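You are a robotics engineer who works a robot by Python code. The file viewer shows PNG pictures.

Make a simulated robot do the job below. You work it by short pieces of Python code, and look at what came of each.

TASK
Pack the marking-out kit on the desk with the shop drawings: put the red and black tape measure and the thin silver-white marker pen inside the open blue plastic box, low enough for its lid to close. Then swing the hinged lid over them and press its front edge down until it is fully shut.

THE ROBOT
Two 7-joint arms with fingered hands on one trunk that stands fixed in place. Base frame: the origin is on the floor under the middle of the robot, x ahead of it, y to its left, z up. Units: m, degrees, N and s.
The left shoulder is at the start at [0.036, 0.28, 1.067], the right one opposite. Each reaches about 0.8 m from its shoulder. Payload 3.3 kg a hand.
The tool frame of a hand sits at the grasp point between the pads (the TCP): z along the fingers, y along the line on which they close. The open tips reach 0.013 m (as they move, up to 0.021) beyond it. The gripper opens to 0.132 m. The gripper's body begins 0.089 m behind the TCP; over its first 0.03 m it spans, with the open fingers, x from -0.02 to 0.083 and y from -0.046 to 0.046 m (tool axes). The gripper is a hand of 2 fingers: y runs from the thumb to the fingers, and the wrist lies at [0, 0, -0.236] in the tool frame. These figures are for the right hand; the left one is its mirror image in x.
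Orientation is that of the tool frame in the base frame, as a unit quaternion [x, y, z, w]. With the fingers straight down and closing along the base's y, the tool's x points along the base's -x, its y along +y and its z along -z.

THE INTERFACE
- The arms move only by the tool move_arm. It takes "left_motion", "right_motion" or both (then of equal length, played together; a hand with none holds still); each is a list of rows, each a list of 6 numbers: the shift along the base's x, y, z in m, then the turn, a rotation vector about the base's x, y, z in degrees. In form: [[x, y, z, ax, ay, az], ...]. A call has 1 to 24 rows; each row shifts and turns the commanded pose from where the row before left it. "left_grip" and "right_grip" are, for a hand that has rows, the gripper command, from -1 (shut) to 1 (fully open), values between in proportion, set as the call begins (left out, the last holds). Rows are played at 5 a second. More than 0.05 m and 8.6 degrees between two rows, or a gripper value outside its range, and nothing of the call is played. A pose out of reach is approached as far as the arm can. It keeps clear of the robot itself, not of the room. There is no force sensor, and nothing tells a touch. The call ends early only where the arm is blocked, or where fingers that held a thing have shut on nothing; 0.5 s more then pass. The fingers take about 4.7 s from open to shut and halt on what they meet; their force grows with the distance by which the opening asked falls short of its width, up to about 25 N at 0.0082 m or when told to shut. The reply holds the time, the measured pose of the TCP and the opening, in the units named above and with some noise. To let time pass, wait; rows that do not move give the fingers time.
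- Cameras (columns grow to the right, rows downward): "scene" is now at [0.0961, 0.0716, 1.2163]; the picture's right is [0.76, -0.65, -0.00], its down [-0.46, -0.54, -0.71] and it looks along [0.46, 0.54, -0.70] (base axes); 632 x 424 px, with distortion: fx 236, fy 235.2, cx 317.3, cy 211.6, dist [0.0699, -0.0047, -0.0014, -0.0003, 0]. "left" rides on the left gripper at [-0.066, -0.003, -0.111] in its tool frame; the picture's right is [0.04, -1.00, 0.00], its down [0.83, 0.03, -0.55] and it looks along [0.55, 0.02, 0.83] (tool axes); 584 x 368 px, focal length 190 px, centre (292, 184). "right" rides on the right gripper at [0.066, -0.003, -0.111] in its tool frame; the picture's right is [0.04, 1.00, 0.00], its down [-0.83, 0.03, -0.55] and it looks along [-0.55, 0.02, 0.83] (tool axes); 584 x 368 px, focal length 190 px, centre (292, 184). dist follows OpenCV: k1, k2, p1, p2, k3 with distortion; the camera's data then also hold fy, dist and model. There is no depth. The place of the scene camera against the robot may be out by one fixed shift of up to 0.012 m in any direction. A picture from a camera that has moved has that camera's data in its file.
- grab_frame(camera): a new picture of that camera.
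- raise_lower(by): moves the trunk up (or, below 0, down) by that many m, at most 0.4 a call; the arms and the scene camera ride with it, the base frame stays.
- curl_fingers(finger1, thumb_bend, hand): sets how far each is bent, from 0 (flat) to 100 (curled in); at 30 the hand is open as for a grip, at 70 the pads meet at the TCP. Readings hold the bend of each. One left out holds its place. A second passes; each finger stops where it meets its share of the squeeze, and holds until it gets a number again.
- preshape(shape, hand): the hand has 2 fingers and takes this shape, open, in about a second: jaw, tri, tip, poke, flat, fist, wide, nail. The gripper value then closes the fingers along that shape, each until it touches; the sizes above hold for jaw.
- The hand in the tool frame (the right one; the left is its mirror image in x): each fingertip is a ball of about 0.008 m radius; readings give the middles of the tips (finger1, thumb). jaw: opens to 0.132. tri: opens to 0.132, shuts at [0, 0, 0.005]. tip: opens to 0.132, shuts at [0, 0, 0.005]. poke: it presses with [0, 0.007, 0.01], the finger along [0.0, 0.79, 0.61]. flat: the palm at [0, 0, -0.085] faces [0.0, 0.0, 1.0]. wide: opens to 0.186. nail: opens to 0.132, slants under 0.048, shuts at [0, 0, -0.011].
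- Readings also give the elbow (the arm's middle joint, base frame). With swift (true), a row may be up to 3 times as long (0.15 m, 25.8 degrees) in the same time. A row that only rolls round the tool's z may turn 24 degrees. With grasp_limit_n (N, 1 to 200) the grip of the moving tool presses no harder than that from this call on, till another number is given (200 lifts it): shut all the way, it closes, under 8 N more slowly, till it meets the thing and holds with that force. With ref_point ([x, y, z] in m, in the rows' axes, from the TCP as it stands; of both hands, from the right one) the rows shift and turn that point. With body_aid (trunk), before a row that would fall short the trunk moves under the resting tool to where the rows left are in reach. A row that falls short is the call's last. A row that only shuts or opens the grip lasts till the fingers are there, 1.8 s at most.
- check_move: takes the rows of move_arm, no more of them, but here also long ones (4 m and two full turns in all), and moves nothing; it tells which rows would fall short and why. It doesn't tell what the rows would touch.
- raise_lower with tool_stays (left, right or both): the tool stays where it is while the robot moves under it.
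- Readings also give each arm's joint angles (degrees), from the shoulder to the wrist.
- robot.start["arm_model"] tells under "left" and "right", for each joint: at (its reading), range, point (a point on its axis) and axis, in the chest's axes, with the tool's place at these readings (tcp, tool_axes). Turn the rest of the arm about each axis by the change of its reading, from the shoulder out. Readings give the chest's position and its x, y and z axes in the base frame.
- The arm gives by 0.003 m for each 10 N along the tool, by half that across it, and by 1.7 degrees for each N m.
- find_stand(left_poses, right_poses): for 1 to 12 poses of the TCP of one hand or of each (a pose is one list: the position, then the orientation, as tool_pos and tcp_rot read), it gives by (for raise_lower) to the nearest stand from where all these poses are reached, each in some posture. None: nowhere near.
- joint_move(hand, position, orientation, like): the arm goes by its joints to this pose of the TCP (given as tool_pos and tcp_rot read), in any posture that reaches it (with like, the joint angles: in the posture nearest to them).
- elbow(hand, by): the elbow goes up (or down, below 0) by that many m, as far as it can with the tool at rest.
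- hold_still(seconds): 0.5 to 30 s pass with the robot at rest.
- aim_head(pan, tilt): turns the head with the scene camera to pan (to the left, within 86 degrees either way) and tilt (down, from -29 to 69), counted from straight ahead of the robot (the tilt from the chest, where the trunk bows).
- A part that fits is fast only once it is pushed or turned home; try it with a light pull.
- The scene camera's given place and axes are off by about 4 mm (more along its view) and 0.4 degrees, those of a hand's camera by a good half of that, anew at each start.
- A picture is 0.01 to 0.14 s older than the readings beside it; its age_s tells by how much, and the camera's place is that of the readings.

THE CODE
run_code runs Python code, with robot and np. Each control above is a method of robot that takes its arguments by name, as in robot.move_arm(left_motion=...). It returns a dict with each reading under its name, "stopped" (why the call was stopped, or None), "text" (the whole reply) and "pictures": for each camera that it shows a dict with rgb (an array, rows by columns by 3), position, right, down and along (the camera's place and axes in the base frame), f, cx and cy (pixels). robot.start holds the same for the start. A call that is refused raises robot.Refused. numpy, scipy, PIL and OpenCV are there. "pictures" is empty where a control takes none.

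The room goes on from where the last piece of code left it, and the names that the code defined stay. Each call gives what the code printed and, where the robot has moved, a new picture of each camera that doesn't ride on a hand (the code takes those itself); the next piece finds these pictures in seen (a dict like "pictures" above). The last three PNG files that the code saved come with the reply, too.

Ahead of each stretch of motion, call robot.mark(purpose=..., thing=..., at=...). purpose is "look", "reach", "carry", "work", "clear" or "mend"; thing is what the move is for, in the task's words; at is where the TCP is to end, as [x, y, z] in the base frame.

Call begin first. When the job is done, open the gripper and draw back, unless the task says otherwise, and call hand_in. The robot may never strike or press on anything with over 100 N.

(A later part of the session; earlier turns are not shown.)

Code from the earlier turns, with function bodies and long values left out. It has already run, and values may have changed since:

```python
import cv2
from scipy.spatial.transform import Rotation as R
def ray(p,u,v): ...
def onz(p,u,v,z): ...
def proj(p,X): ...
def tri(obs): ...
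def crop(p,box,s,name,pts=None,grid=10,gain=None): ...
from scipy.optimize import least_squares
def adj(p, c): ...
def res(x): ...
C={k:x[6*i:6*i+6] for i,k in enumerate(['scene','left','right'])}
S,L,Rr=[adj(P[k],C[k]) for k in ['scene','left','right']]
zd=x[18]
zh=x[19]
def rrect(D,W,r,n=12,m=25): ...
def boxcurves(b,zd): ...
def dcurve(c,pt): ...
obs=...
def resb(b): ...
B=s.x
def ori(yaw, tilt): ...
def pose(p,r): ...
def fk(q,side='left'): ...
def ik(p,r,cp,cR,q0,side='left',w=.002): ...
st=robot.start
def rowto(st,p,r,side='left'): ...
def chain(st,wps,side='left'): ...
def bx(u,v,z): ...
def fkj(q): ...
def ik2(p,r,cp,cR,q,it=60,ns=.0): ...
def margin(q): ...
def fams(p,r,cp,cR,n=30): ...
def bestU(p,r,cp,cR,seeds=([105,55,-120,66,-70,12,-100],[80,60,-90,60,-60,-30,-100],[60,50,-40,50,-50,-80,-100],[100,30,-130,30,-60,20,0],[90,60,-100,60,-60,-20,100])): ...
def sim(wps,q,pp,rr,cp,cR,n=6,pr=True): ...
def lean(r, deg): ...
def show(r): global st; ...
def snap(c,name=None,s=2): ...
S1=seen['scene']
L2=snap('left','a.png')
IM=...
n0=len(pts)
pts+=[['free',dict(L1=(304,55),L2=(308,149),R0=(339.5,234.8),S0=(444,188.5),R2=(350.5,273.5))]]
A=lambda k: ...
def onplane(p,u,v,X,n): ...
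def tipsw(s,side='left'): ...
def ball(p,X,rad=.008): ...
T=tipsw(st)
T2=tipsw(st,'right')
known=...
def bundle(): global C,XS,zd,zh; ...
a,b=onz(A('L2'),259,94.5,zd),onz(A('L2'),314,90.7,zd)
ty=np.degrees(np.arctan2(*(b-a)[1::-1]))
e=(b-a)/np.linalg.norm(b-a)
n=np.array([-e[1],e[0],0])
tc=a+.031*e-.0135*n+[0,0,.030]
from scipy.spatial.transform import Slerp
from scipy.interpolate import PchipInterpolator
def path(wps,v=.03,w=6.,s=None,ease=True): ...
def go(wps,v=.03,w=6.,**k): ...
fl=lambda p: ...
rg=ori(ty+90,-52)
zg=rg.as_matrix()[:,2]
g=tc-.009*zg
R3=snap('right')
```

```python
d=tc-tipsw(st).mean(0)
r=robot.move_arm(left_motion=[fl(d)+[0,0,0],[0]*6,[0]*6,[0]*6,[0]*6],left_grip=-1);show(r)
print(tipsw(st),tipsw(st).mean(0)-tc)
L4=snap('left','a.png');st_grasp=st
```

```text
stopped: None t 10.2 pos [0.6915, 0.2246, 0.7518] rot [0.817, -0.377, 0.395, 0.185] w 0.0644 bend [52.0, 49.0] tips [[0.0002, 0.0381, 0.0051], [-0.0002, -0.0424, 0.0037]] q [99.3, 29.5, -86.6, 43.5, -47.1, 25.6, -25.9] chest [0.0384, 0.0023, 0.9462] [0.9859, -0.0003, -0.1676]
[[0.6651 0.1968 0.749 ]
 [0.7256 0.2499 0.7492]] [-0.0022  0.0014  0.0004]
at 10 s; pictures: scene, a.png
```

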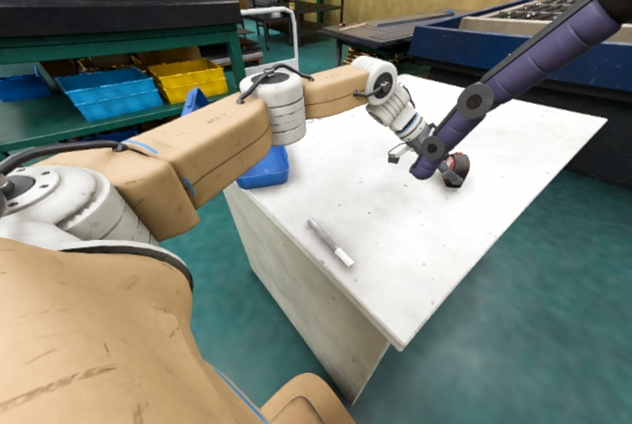

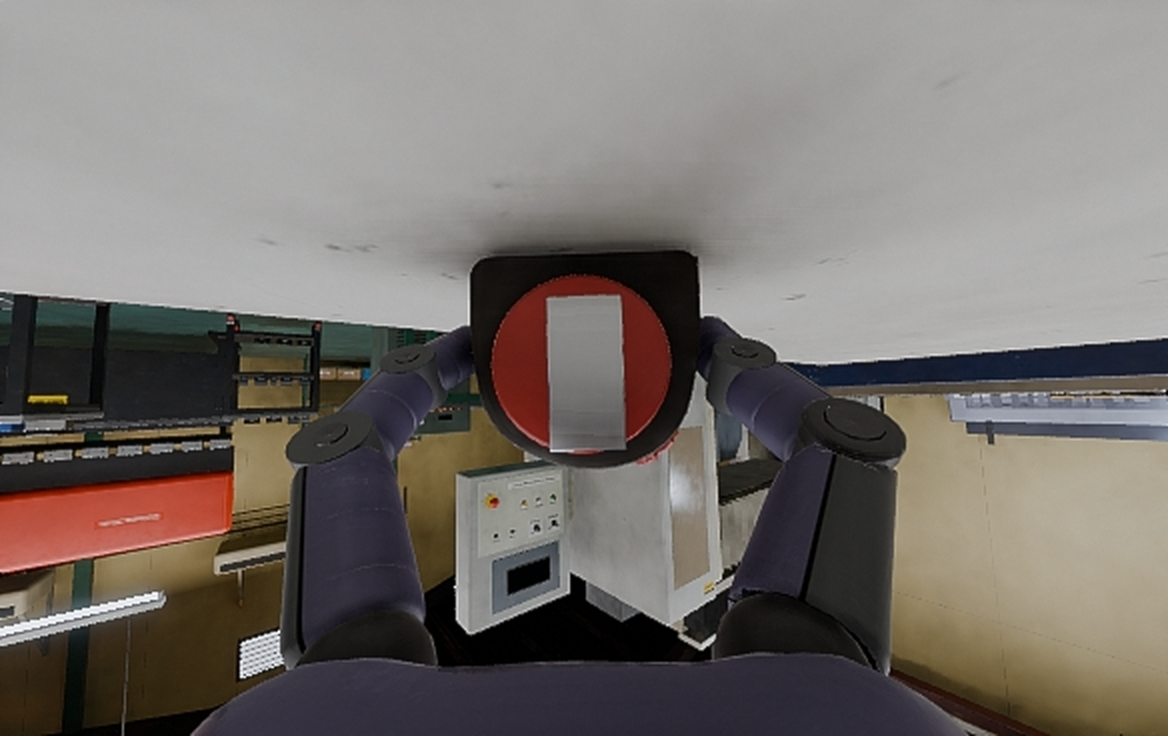

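```python
def totool(X,s): return R.from_quat(s['left_tcp_rot']).inv().apply(np.array(X)-s['left_tool_pos'])
def fromtool(X,s): return R.from_quat(s['left_tcp_rot']).apply(X)+s['left_tool_pos']
l4=adj(L4,C['left']);Rt=R.from_quat(st['left_tcp_rot'])
for uv,xx in [((204,179),-.009),((165,219),-.012),((372,176),-.009),((426,215),-.012),((453,220),-.012),((387,178),-.009)]:
    print(uv,totool(onplane(l4,*uv,fromtool([xx,0,0],st),Rt.apply([1,0,0])),st))
def refit():
    global B,obs
    s=least_squares(resb,B,x_scale=[.01,.01,.1,.01,.01,.01,.01,.1,.01,.01],loss='soft_l1');B=s.x;print(B,np.degrees(B[[2,7]]),s.cost)
obs=[({id(S):A('S0'),id(L):A('L0'),id(Rr):A('R0')}[id(p)],k,q) for p,k,q in obs];refit()
def chest(dz): return np.array([.0198-.148*dz,.0023,1.0677+1.01*dz]),R.from_euler('y',4.6-41.5*dz,degrees=True).as_matrix()
for dz in (.04,.07,.10):
  for y in (100,110):
    print(dz,y);p0=np.array(st['left_tool_pos'])+[0,0,.12+dz]
    sim([(p0,Rt),(bx(0,.04,.82),ori(y,38)),(bx(-.005,.04,.742),ori(y,38)),(bx(0.02,0,.83),ori(y,35)),([.33,.27,.80],ori(84,0)),([.33,.27,.725],ori(84,0)),(bx(.01,-.03,.82),ori(20,0)),(bx(.01,-.03,.73),ori(20,0)),(bx(.055,0,.78),ori(64,0))],np.array(st['left_joint angles']),p0,Rt,*chest(dz))
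cv=boxcurves(B,zd);allp=np.vstack(list(cv.values()))
crop(adj(S1,C['scene']),(200,140,320,230),9,'a.png',proj(adj(S1,C['scene']),allp));crop(A('R2'),(470,95,584,215),8,'b.png',proj(A('R2'),allp))
```

```text
(204, 179) [-0.009   0.0497 -0.0138]
(165, 219) [-0.012   0.0511 -0.0504]
(372, 176) [-0.009  -0.0477 -0.0169]
(426, 215) [-0.012  -0.0561 -0.0525]
(453, 220) [-0.012  -0.0645 -0.0557]
(387, 178) [-0.009  -0.055  -0.0195]
[ 0.371   0.5988 -0.4524  0.1364  0.2095  0.0206  0.7579  1.8506  0.0214
  0.0036] [-25.9227 106.0289] 11.643097193476477
0.04 100
   [  95.   19. -107.   25.  -33.   44.  -15.] 0.0 19 [0.3157 0.3494 1.1102]
   [ 107.   47. -132.   70.  -84.  -12.  -58.] 0.0 0 [0.2428 0.4797 1.1434]
   [  89.   47. -119.   61.  -78.  -21.  -61.] 0.0 1 [0.2459 0.4778 1.0824]
   [ 113.   44. -137.   79.  -84.   -6.  -49.] 0.0 0 [0.2474 0.469  1.1669]
   [ 112.   40. -118.  123.  -69.    4.  -15.] 0.0 1 [0.2628 0.4467 1.1751]
   [  96.   39. -115.  116.  -68.   -8.  -21.] 0.0 14 [0.2736 0.4447 1.1093]
   [ 118.   65. -128.   74.  -79.   14. -154.] 0.0 4 [0.1677 0.5353 1.1545]
   [  97.   64. -119.   69.  -67.   11. -154.] 0.0 6 [0.1798 0.5327 1.107 ]
   [ 100.   51. -121.   45.  -75.   21. -120.] 0.0 9 [0.235  0.4903 1.1204]
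0.04 110
   [  95.   19. -107.   25.  -33.   44.  -15.] 0.0 19 [0.3157 0.3494 1.1102]
   [ 104.   40. -136.   56.  -84.   -2.  -56.] 0.0 0 [0.2674 0.4514 1.135 ]
   [  87.   39. -120.   43.  -80.  -13.  -61.] 0.0 0 [0.2694 0.446  1.0687]
   [ 111.   38. -141.   68.  -84.    3.  -46.] 0.0 0 [0.2668 0.4458 1.1623]
   [ 112.   40. -118.  123.  -69.    4.  -15.] 0.0 0 [0.2628 0.4466 1.1752]
   [  96.   39. -115.  116.  -68.   -8.  -21.] 0.0 14 [0.2736 0.4447 1.1093]
   [ 118.   65. -128.   74.  -79.   14. -154.] 0.0 4 [0.1677 0.5353 1.1545]
   [  97.   64. -119.   69.  -67.   11. -154.] 0.0 6 [0.1798 0.5327 1.107 ]
   [ 100.   51. -121.   45.  -75.   21. -120.] 0.0 9 [0.235  0.4903 1.1204]
0.07 100
   [  93.   17. -113.   22.  -26.   47.   -9.] 0.0 18 [0.3127 0.3429 1.1374]
   [  99.   46. -128.   65.  -81.  -15.  -59.] 0.0 2 [0.2451 0.4753 1.1497]
   [  80.   45. -113.   53.  -75.  -24.  -66.] 0.0 3 [0.2456 0.4673 1.0853]
   [ 104.   44. -132.   74.  -83.   -9.  -50.] 0.0 1 [0.2495 0.4677 1.1711]
   [ 104.   39. -117.  120.  -69.   -1.  -18.] 0.0 2 [0.2656 0.4449 1.1794]
   [  88.   39. -113.  111.  -67.  -11.  -26.] 0.0 15 [0.2697 0.4417 1.1127]
   [ 109.   65. -123.   71.  -75.   13. -154.] 0.0 8 [0.1707 0.5338 1.1679]
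   [  90.   62. -119.   65.  -62.   12. -154.] 0.0 11 [0.1868 0.525  1.1212]
   [  92.   48. -119.   38.  -72.   22. -122.] 0.0 12 [0.2412 0.4795 1.1283]
0.07 110
   [  93.   17. -113.   22.  -26.   47.   -9.] 0.0 18 [0.3127 0.3429 1.1374]
   [  95.   39. -129.   48.  -83.   -6.  -59.] 0.0 0 [0.2686 0.4454 1.1361]
   [  77.   35. -111.   29.  -77.  -17.  -70.] 0.0 1 [0.2708 0.4246 1.0659]
   [ 102.   38. -134.   62.  -84.   -1.  -48.] 0.0 0 [0.2681 0.4443 1.1638]
   [ 104.   39. -117.  120.  -69.   -1.  -18.] 0.0 1 [0.2656 0.4448 1.1795]
   [  88.   39. -113.  111.  -67.  -11.  -26.] 0.0 15 [0.2697 0.4417 1.1127]
   [ 109.   65. -123.   71.  -75.   13. -154.] 0.0 8 [0.1707 0.5338 1.1679]
   [  90.   62. -119.   65.  -62.   12. -154.] 0.0 11 [0.1868 0.525  1.1212]
   [  92.   48. -119.   38.  -72.   22. -122.] 0.0 12 [0.2412 0.4795 1.1283]
0.1 100
   [  91.   16. -119.   19.  -18.   51.   -1.] 0.0 15 [0.3097 0.3357 1.1618]
   [  90.   45. -123.   58.  -78.  -17.  -62.] 0.0 5 [0.2467 0.4679 1.1551]
   [  72.   41. -105.   42.  -71.  -27.  -73.] 0.0 5 [0.2447 0.4518 1.087 ]
   [  96.   43. -126.   69.  -82.  -13.  -52.] 0.0 2 [0.2503 0.464  1.1742]
   [  96.   39. -116.  115.  -68.   -5.  -21.] 0.0 3 [0.2656 0.4427 1.1829]
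   [  80.   38. -111.  104.  -65.  -14.  -31.] 0.0 16 [0.2634 0.4377 1.1165]
   [ 100.   63. -120.   68.  -71.   12. -155.] 0.0 12 [0.1749 0.5301 1.1816]
   [  83.   58. -120.   59.  -57.   14. -154.] 0.0 15 [0.195  0.5141 1.1338]
   [  85.   43. -121.   29.  -68.   27. -123.] 0.0 16 [0.2499 0.4609 1.1333]
0.1 110
   [  91.   16. -119.   19.  -18.   51.   -1.] 0.0 15 [0.3097 0.3357 1.1618]
   [  87.   36. -125.   39.  -81.   -8.  -63.] 0.0 3 [0.2706 0.432  1.1373]
   [ 66.  31. -73.  11. -66. -45. -97.] 0.0012 3 [0.2649 0.4091 1.0685]
   [  33.   29.    7.   73.  -38. -115. -148.] 0.0026 0 [0.1838 0.426  0.9739]
   [   3.   -9.    7.  120.  -23. -115. -172.] 0.0533 0 [0.0635 0.2392 0.8831]
   [   7.  -13.   18.  108.  -36. -115. -169.] 0.0418 0 [0.0846 0.2232 0.8898]
   [  80.   27. -147.    2.  -84.   57. -172.] 0.1114 0 [0.2808 0.3995 1.1011]
   [  68.   32. -130.    2.  -65.   49. -172.] 0.0695 0 [0.2554 0.4154 1.0552]
   [  84.   42. -119.   27.  -69.   27. -125.] 0.0171 0 [0.252  0.4576 1.1303]
at 10 s; pictures: a.png, b.png
```

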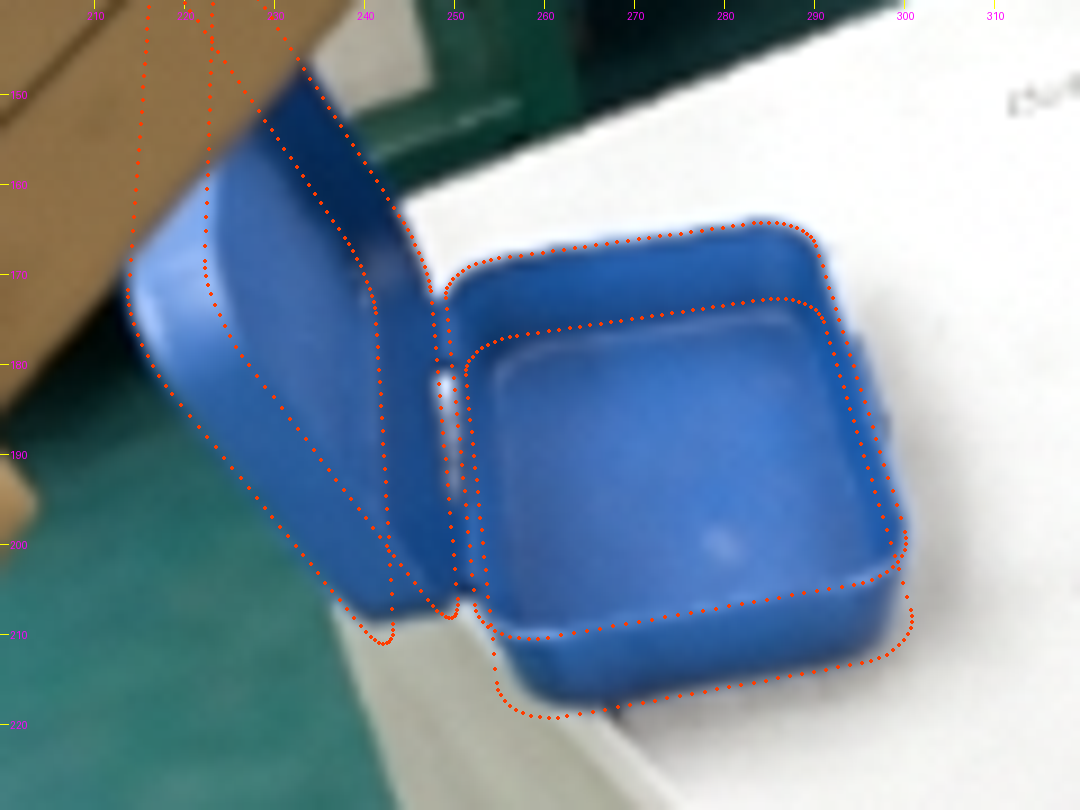

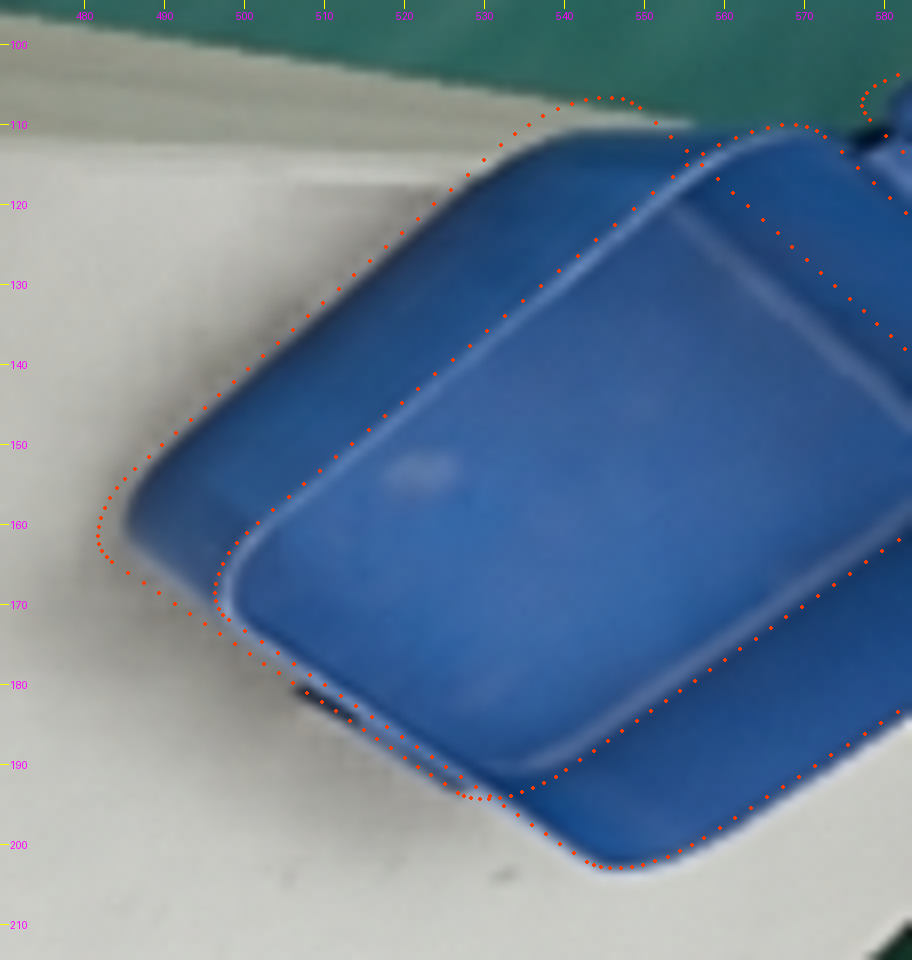

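```python
def tobox(X): return R.from_euler('z',-B[2]).apply(np.array(X)-[B[0],B[1],0])
def wallclear(X,rad=0):
    X=np.atleast_2d(tobox(X));h=np.clip((X[:,2]-zd)/(B[6]-zd),0,1);ins=.0025+.005*(1-h)
    r=B[5]-ins;qx=np.abs(X[:,0])-(B[3]/2-B[5]);qy=np.abs(X[:,1])-(B[4]/2-B[5])
    sd=-(np.hypot(np.maximum(qx,0),np.maximum(qy,0))+np.minimum(np.maximum(qx,qy),0)-r)
    up=np.maximum(X[:,2]-B[6],0)
    return np.where(up>0,np.hypot(np.maximum(sd,0),up),sd)-rad
def fingers(j):
    P_=[];r_=[]
    for s_ in (1,-1):
        for (a_,b_) in zip(j[:-1],j[1:]):
            for t in np.linspace(0,1,6):
                v=np.array(a_)*(1-t)+np.array(b_)*t;P_.append([0,s_*v[0],v[1]]);r_.append(v[2])
    return np.array(P_),np.array(r_)
FT=fingers([(.046,.005,.008),(.053,-.016,.0095),(.055,-.051,.012)])
FP=fingers([(.023,.005,.008),(.037,-.013,.0095),(.047,-.05,.012)])
outl=np.array([(-.004,.002),(-.004,.026),(-.002,.04),(.003,.052),(.015,.063),(.03,.066),(.045,.066),(.061,.056),(.064,.04),(.067,.023),(.068,.002),(.03,0)])
tape_t=np.array([totool(a+u*e+w*n+[0,0,h],st_grasp) for u,h in outl for w in (0.002,-.029)])
print('tape normal in tool',R.from_quat(st_grasp['left_tcp_rot']).inv().apply(n))
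for y in (64,90,100,105,110):
    rr=ori(y,38);best=[]
    zt=zd+.004-rr.apply(tape_t)[:,2].min()
    for v in (.035,.04,.045,.05):
        c=max((round(min(wallclear(bx(u,v,zt)+rr.apply(FT[0]),FT[1]).min(),wallclear(bx(u,v,zt)+rr.apply(tape_t)).min()),4),round(u,3)) for u in np.arange(-.02,.02,.002))
        best.append((v,float(c[0]),float(c[1])))
    print(y,round(zt,4),best)
def penclear(u,v,yaw,tapeW):
    rr=ori(yaw,0);c=bx(u,v,zd+.017)
    pen=c+rr.apply([[x_,y_,.005] for x_ in np.linspace(-.069,.069,15) for y_ in (-.009,.009)])
    f=c+rr.apply(FP[0]);low=f[:,2]<zd+.05
    hull=cv2.convexHull((tapeW[:,:2]*1000).astype(np.float32))
    dt=lambda X:np.array([-cv2.pointPolygonTest(hull,(float(p[0]*1000),float(p[1]*1000)),True)/1000 for p in X])
    return min(wallclear(pen).min(),wallclear(f,FP[1]).min(),dt(pen).min(),(dt(f[low])-FP[1][low]).min())
from scipy.optimize import minimize
tw=bx(-.006,.045,.742)+ori(105,38).apply(tape_t)
for x0 in ([0,-.04,1.0],[0,-.04,12.]):
    s=minimize(lambda x:-penclear(x[0],x[1],x[2]*10,tw),x0,method='Nelder-Mead',options=dict(initial_simplex=np.array(x0)+np.vstack([np.zeros(3),np.diag([.005,.005,1])])));print(s.x,-s.fun)
```

```text
tape normal in tool [-0.6195 -0.0001 -0.785 ]
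64 0.7442 [(0.035, 0.0031, -0.0), (0.04, 0.0031, -0.0), (0.045, 0.0031, -0.0), (0.05, 0.0031, -0.0)]
90 0.7442 [(0.035, 0.0067, -0.006), (0.04, 0.0067, -0.006), (0.045, 0.0067, -0.006), (0.05, 0.0025, -0.002)]
100 0.7442 [(0.035, 0.0095, -0.006), (0.04, 0.0093, -0.006), (0.045, 0.0043, -0.0), (0.05, -0.0007, 0.006)]
105 0.7442 [(0.035, 0.0106, -0.006), (0.04, 0.0082, -0.004), (0.045, 0.0032, 0.002), (0.05, -0.0018, 0.008)]
110 0.7442 [(0.035, 0.011, -0.004), (0.04, 0.0075, -0.0), (0.045, 0.0025, 0.006), (0.05, -0.0025, 0.012)]
[-0.     -0.0303  2.3319] 0.01036703233726183
[-0.     -0.0337 10.7123] 0.008556462439140064
at 10 s; pictures: none, as the robot has not moved
```

```python
rp=ori(98,38);pp_=bx(-.006,.04,.7442)
robot.mark(purpose='carry',thing='red and black tape measure',at=fl(pp_))
r=robot.raise_lower(by=.20);show(r);print(r['right_tool_pos'])
L5=snap('left','a.png')
w1=[(pp_+[0.0,-.01,.085],rp)]
print(robot.check_move(left_motion=path(w1,.035,6.5))['text'])
print(robot.check_move(left_motion=chain(st,w1+[(pp_,rp),(bx(0.02,0,.83),ori(95,33)),([.33,.27,.80],ori(84,0)),([.33,.27,.725],ori(84,0)),([.33,.27,.80],ori(84,0)),(bx(0,-.03,.82),ori(25,0)),(bx(0,-.03,.73),ori(25,0))]))['text'])
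```

```text
stopped: None t 13.2 pos [0.6934, 0.2246, 0.9519] rot [0.814, -0.378, 0.4, 0.186] w 0.064 bend [52.0, 49.0] tips [[0.0002, 0.0381, 0.0051], [-0.0002, -0.0424, 0.0037]] q [94.5, 18.9, -104.8, 24.3, -35.1, 42.8, -18.2] chest [0.014, 0.0019, 1.1458] [0.999, -0.0001, -0.0453]
[0.2905, 0.0562, 1.1916]
every row is in reach
left fingertips at the last pose, as now bent (base frame): [[0.344, 0.625, 0.824], [0.425, 0.636, 0.825]]
every row is in reach
left fingertips at the last pose, as now bent (base frame): [[0.341, 0.606, 0.725], [0.375, 0.532, 0.726]]
at 13 s; pictures: scene, a.png
```

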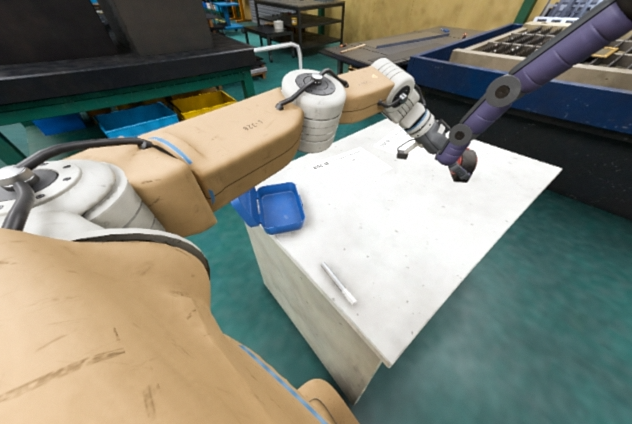

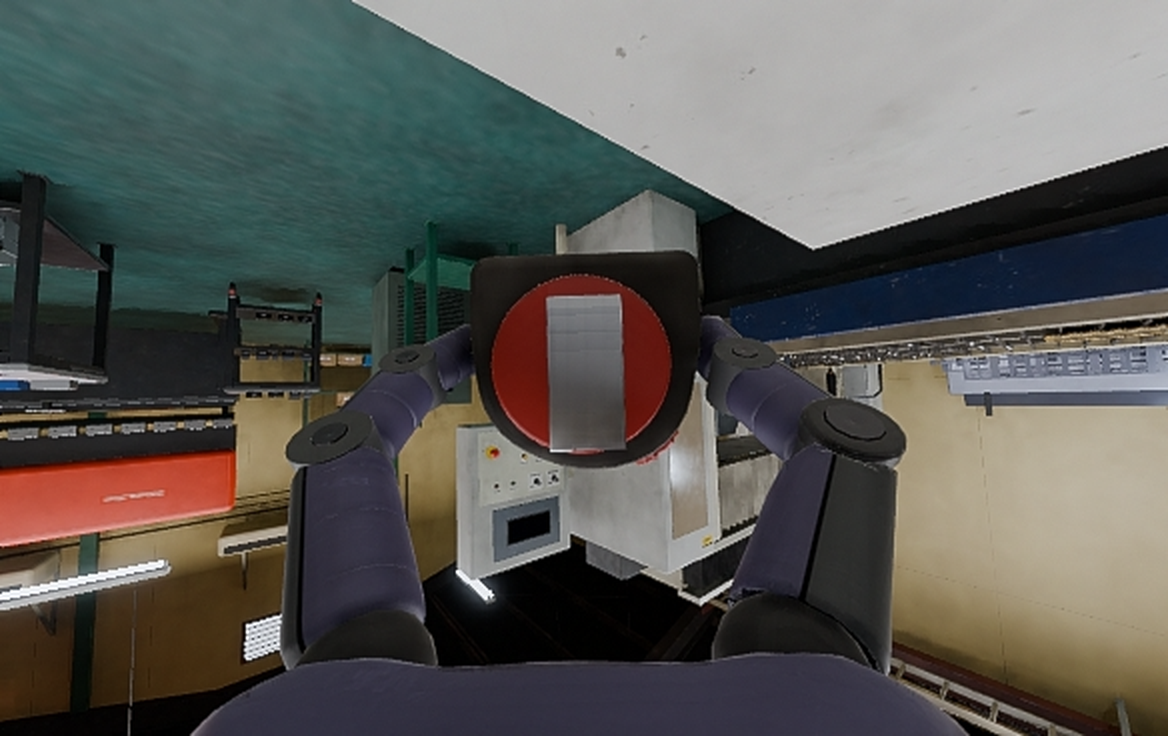

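```python
r=go(w1,.035,6.5)
L6=snap('left','a.png');R6=snap('right');st6=st
l6=adj(L6,C['left']);crop(l6,(100,0,480,330),4,'b.png',proj(l6,allp),grid=20)
```

```text
stopped: None t 16.9 pos [0.3825, 0.6269, 0.8294] rot [0.715, -0.618, -0.247, -0.215] w 0.064 bend [52.0, 49.0] tips [[0.0002, 0.0381, 0.0051], [-0.0002, -0.0424, 0.0037]] q [106.7, 46.1, -139.1, 76.0, -77.8, -12.1, -51.5] chest [0.0122, 0.0028, 1.1474] [0.999, -0.0001, -0.0439]
err [-0.0006 -0.0005  0.0002] [ 0.2376 -0.0909  0.2814]
at 17 s; pictures: scene, a.png, b.png
```

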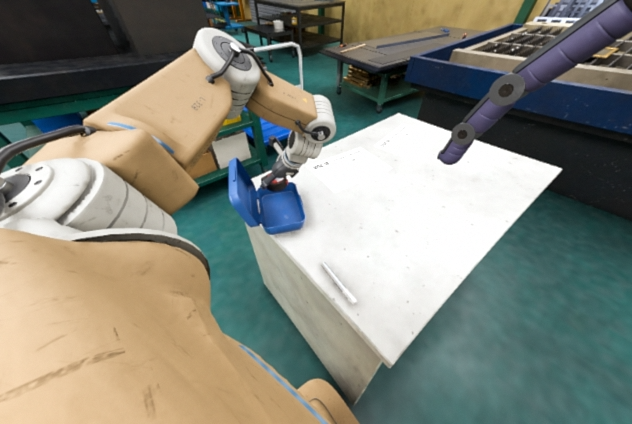

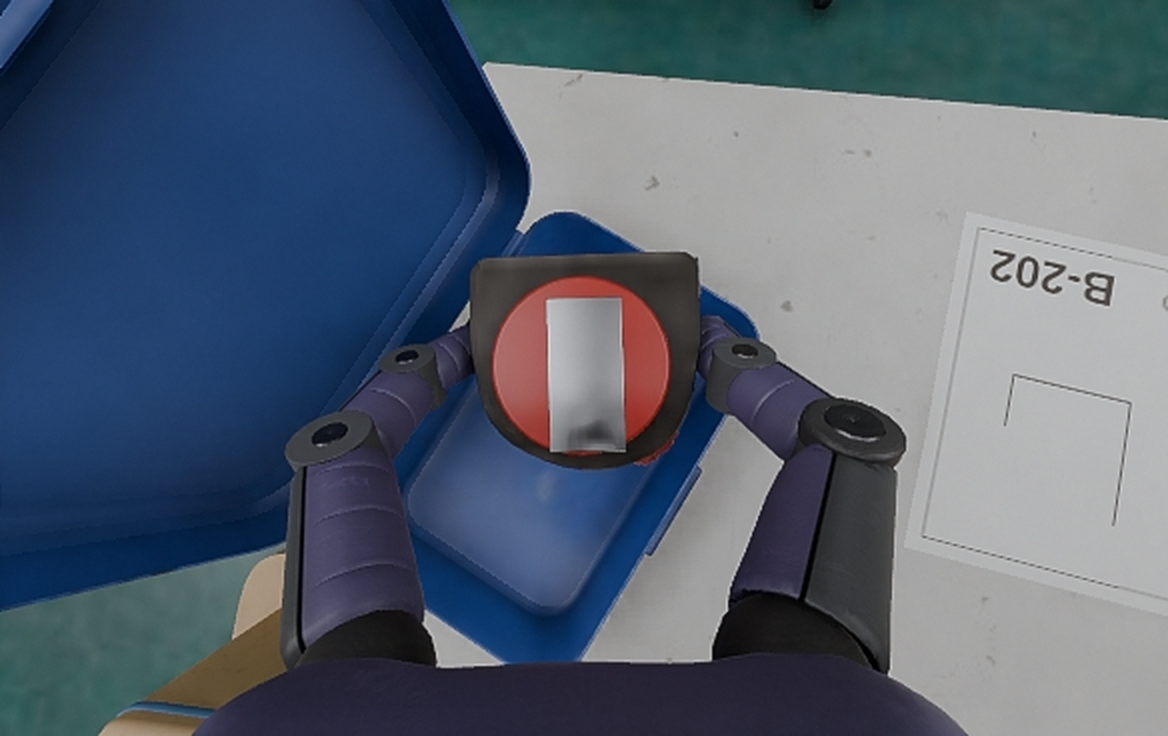

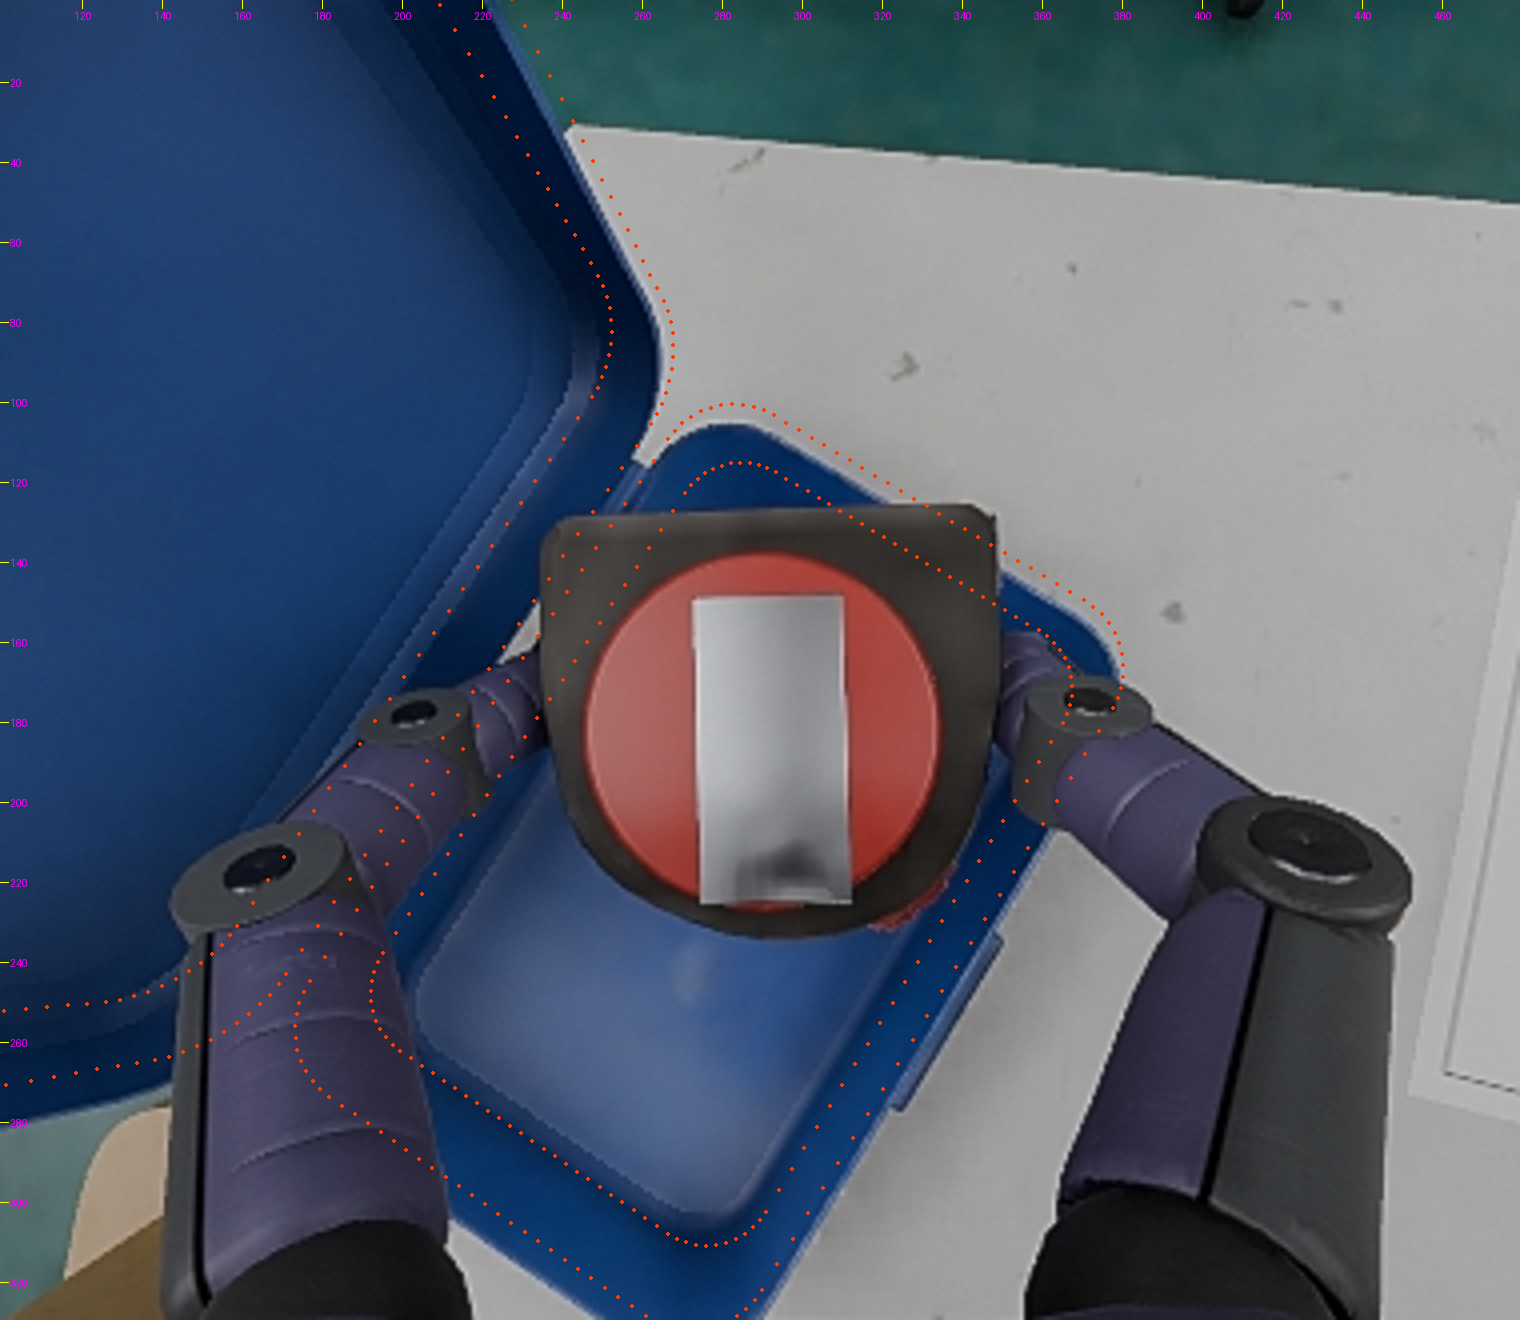

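```python
cv4=lambda pts:[(100+x/4-.5,y/4-.5) for x,y in pts]
obs6=[(l6,'rim',cv4([(680,440),(730,423),(790,446),(880,498),(1020,582),(1085,620),(1118,665),(1040,860),(1000,925),(880,1122),(770,1305),(470,1232),(590,1310),(515,658)])),
(l6,'lrim',cv4([(497,10),(560,135),(640,290),(663,365),(645,440),(510,640),(150,1103),(10,1130)]))]
obs=obs+obs6*3;B_old=B.copy();refit();print(np.round(resb(B),1))
cv=boxcurves(B,zd);allp=np.vstack(list(cv.values()))
crop(l6,(100,0,480,330),4,'b.png',proj(l6,allp),grid=20)
print('floor',[tobox(onz(l6,*uv,zd+.003)) for uv in cv4([(470,890),(415,1000),(540,1122),(710,1213),(810,1070)])])
print('tab',[tobox(onz(l6,*uv,B[6]-.005)) for uv in cv4([(1003,940),(903,1112)])])
```

```text
[ 0.3705  0.5931 -0.4492  0.1368  0.2073  0.0229  0.7628  1.8423  0.0224
  0.0027] [-25.7349 105.5557] 42.09965508928717
[0.3 0.1 0.1 0.2 0.3 0.9 1.  1.  0.7 0.1 0.2 0.4 0.4 0.9 0.1 0.2 0.3 0.3
 0.8 0.7 0.8 1.6 0.  0.5 0.4 0.3 0.4 0.4 0.8 1.2 0.7 1.6 1.3 1.6 0.9 0.6
 0.  0.3 0.1 0.3 0.5 0.  0.4 0.2 0.5 0.7 0.7 0.6 0.5 0.3 0.2 0.6 0.8 0.5
 0.8 2.5 2.2 2.3 3.8 3.7 0.9 1.2 1.2 0.4 0.4 0.1 0.3 0.  0.  0.4 0.2 0.3
 0.5 0.2 1.2 1.6 0.9 0.3 0.  0.1 0.  0.8 3.2 2.2 1.2 0.4 0.4 0.1 0.3 0.
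 0.  0.4 0.2 0.3 0.5 0.2 1.2 1.6 0.9 0.3 0.  0.1 0.  0.8 3.2 2.2 1.2 0.4
 0.4 0.1 0.3 0.  0.  0.4 0.2 0.3 0.5 0.2 1.2 1.6 0.9 0.3 0.  0.1 0.  0.8
 3.2 2.2]
floor [array([-0.059 , -0.0492,  0.7216]), array([-0.0549, -0.0852,  0.7216]), array([-0.0035, -0.0942,  0.7216]), array([ 0.0527, -0.0887,  0.7216]), array([ 0.056 , -0.0387,  0.7216])]
tab [array([0.0727, 0.0241, 0.7578]), array([ 0.0732, -0.025 ,  0.7578])]
at 17 s; pictures: b.png
```

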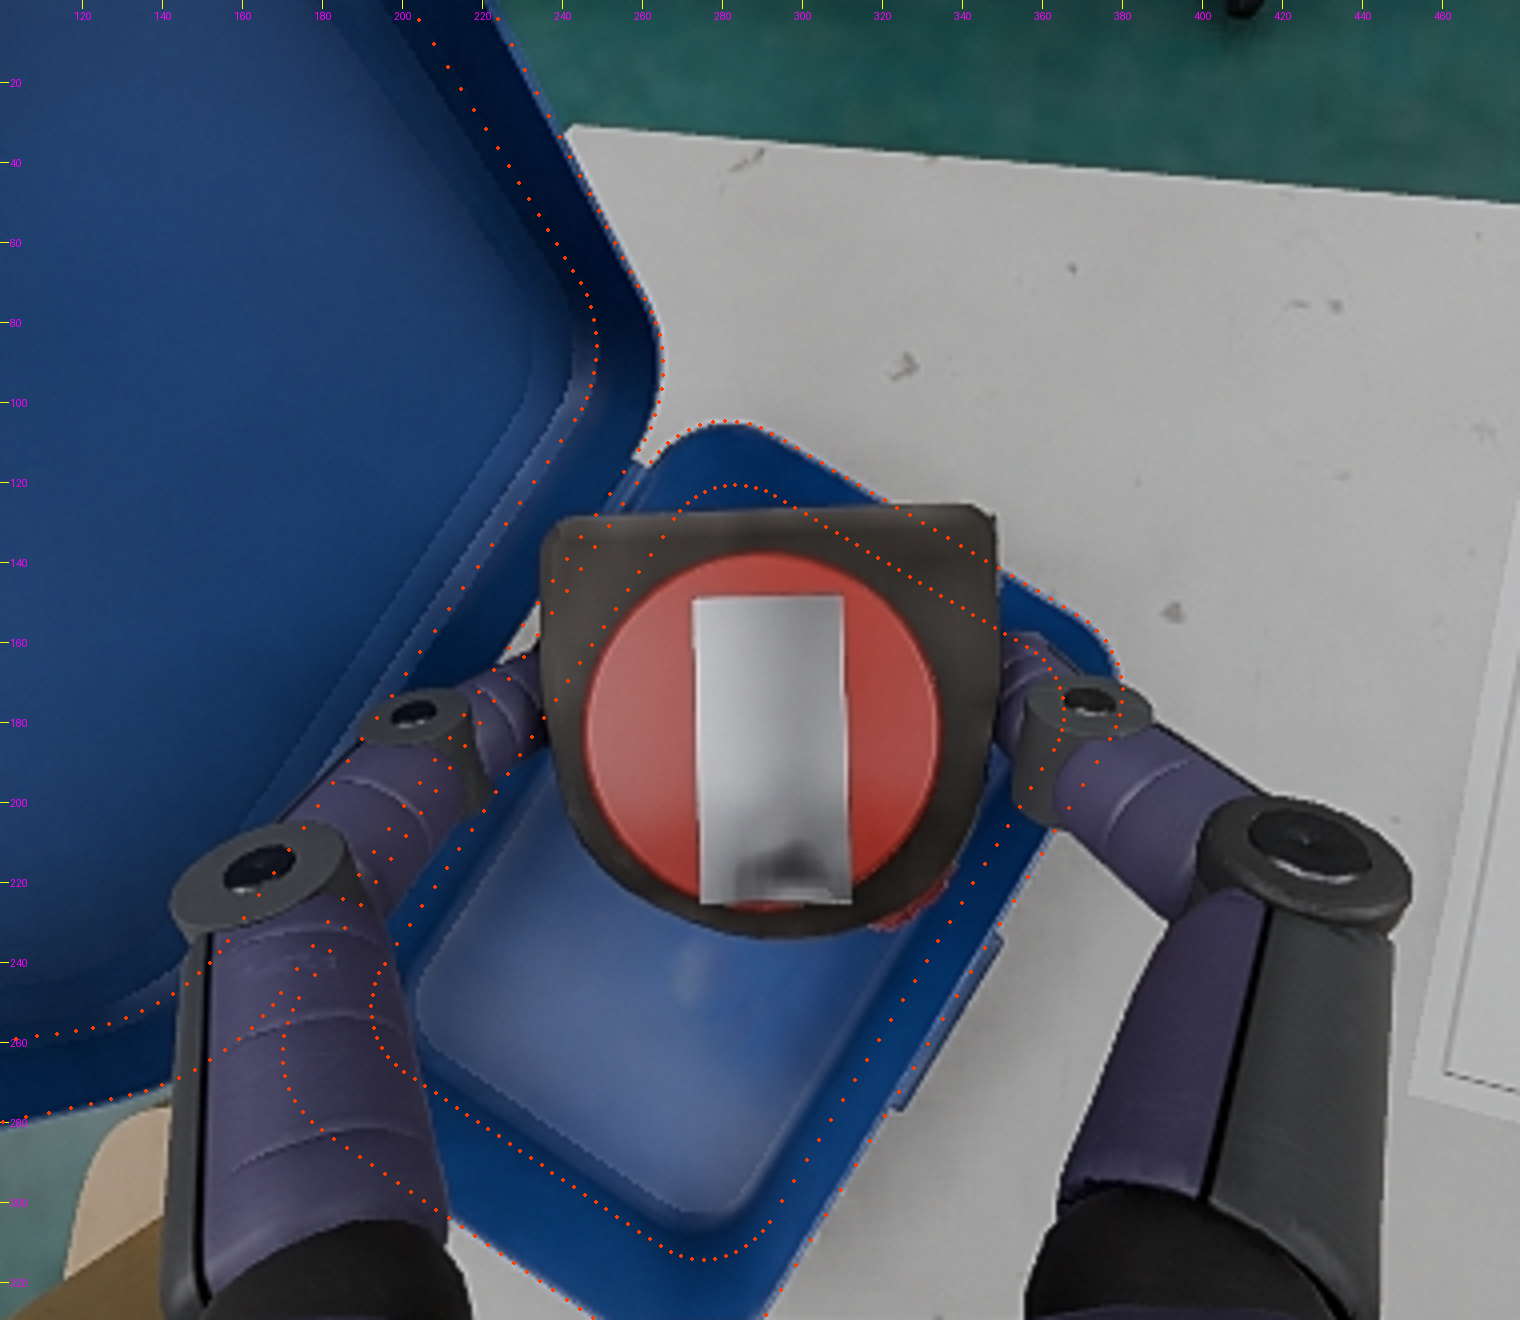

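```python
pp_=bx(-.006,.039,.7445)
print(wallclear(pp_+rp.apply(FT[0]),FT[1]).min(),wallclear(pp_+rp.apply(tape_t)).min())
robot.mark(purpose='carry',thing='red and black tape measure',at=fl(pp_))
r=go([(pp_+[0,0,.045],rp),(pp_,rp)],.013)
L7=snap('left','a.png');st7=st
l7=adj(L7,C['left']);crop(l7,(100,0,480,330),4,'b.png',proj(l7,allp),grid=20)
```

```text
0.006813608103582525 0.00971778420506069
stopped: None t 19.6 pos [0.3814, 0.6316, 0.7432] rot [0.712, -0.621, -0.246, -0.215] w 0.064 bend [52.0, 49.0] tips [[0.0002, 0.0381, 0.0051], [-0.0002, -0.0424, 0.0037]] q [87.0, 44.4, -127.5, 61.8, -70.8, -18.3, -57.5] chest [0.0117, 0.003, 1.1485] [0.9991, -0.0001, -0.0435]
err [-0.0006  0.0007 -0.0013] [ 0.1556 -0.0148 -0.2017]
at 20 s; pictures: scene, a.png, b.png
```

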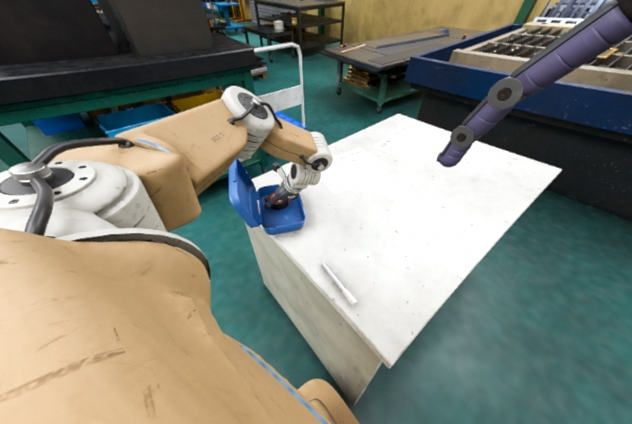

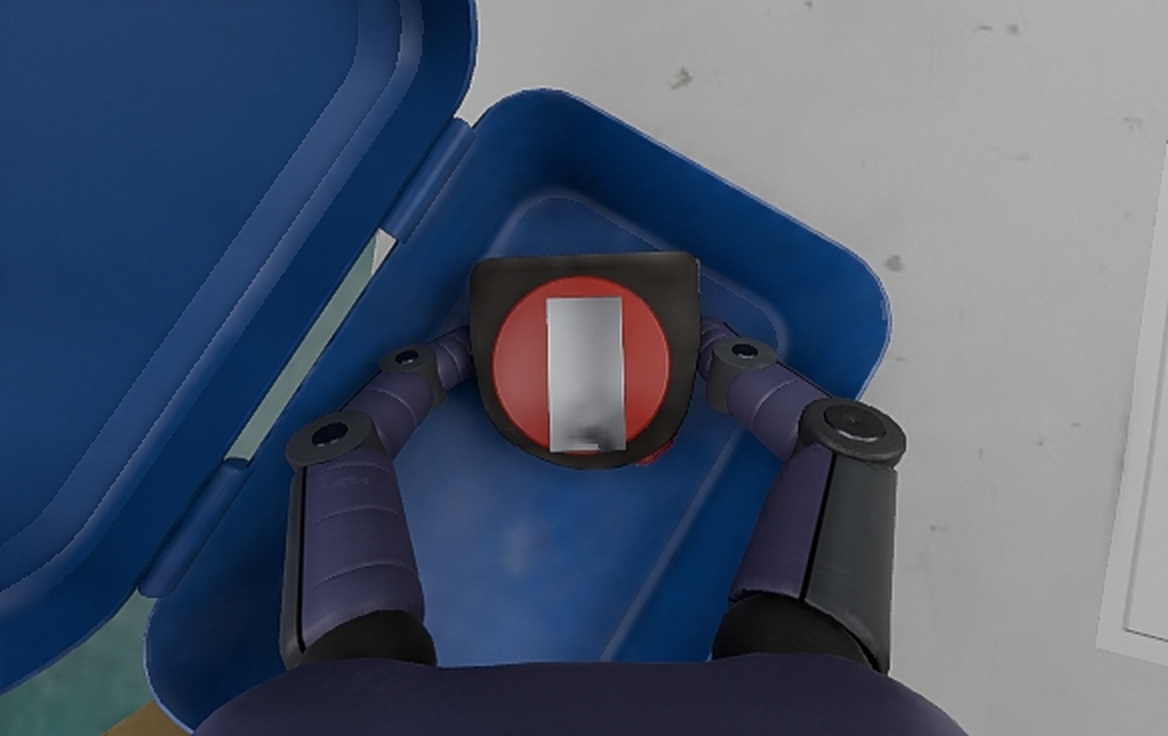

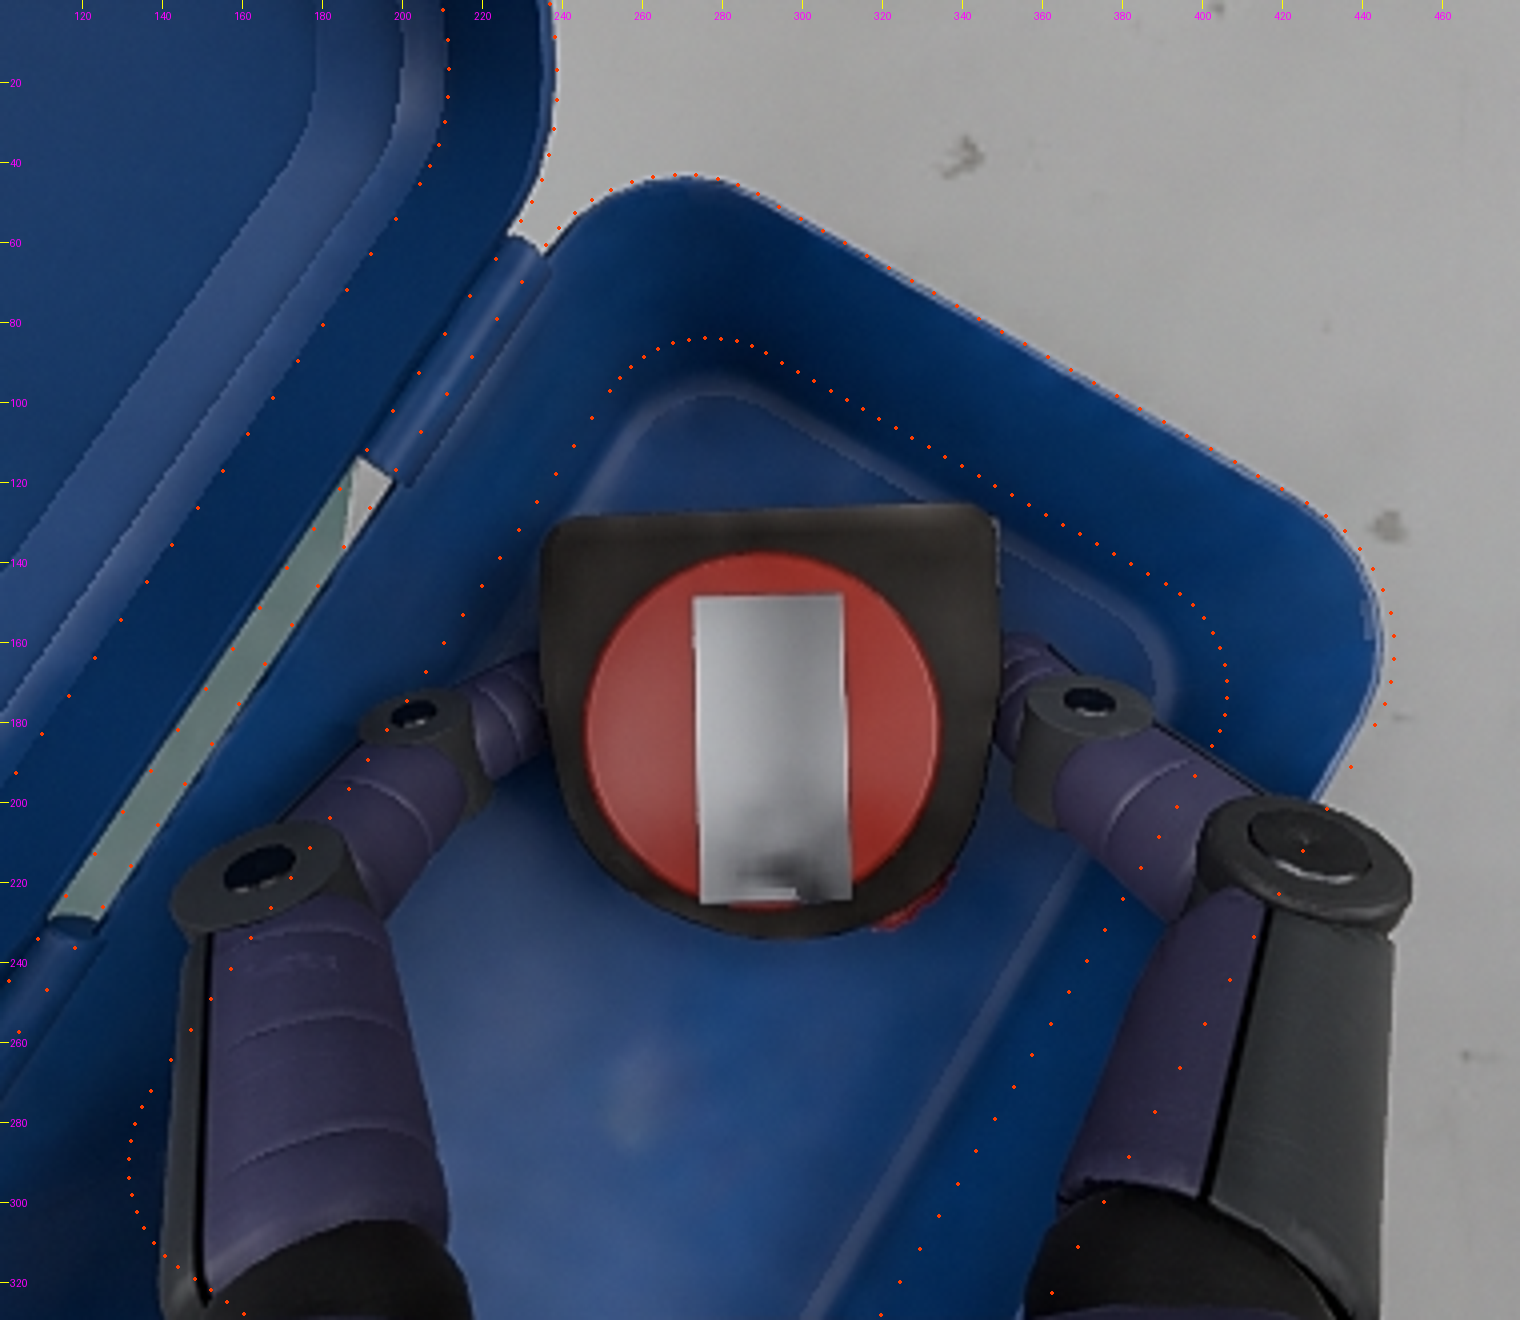

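```python
robot.mark(purpose='clear',thing='red and black tape measure',at=fl(st['left_tool_pos']))
r=robot.move_arm(left_motion=[[0]*6],left_grip=.22);show(r)
L8=snap('left','a.png')
pa=tri([(A('S0'),354,288.5),(A('R0'),350,113.5),(A('L0'),331.5,23),(A('R2'),365,129)]);pb=tri([(A('R0'),400.5,120.3),(A('L0'),242.5,16),(A('R2'),430,137.5)])
print(pa,pb);pa,pb=pa[0],pb[0];pc=(pa+pb)/2;py=np.degrees(np.arctan2(*(pb-pa)[1::-1]));print(pc,py,np.linalg.norm(pb-pa))
p0=np.array(st['left_tool_pos'])
w2=[(p0+[0.001,-.008,.045],rp),(p0+[0.003,-.05,.085],ori(96,33)),([pc[0]+.008,pc[1]+.05,.825],ori(py+2,4)),([pc[0],pc[1],.80],ori(py,0))]
print(len(path(w2)),robot.check_move(left_motion=path(w2))['text'])
```

```text
stopped: None t 20.6 pos [0.3816, 0.6311, 0.743] rot [0.712, -0.621, -0.246, -0.215] w 0.0815 bend [45.0, 46.0] tips [[0.0004, 0.0485, 0.0051], [0.0001, -0.05, 0.0045]] q [86.9, 44.3, -127.5, 61.7, -70.7, -18.3, -57.5] chest [0.0115, 0.0027, 1.1485] [0.9991, -0.0001, -0.0433]
(array([0.3239, 0.2055, 0.7277]), [0.0013, 0.002, 0.0012, 0.0008]) (array([0.3358, 0.3393, 0.7318]), [0.0006, 0.0002, 0.0004])
[0.3298 0.2724 0.7297] 84.8941353651043 0.13440036282973974
16 every row is in reach
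left fingertips at the last pose, as now bent (base frame): [[0.281, 0.277, 0.795], [0.38, 0.268, 0.796]]
at 21 s; pictures: scene, a.png
```

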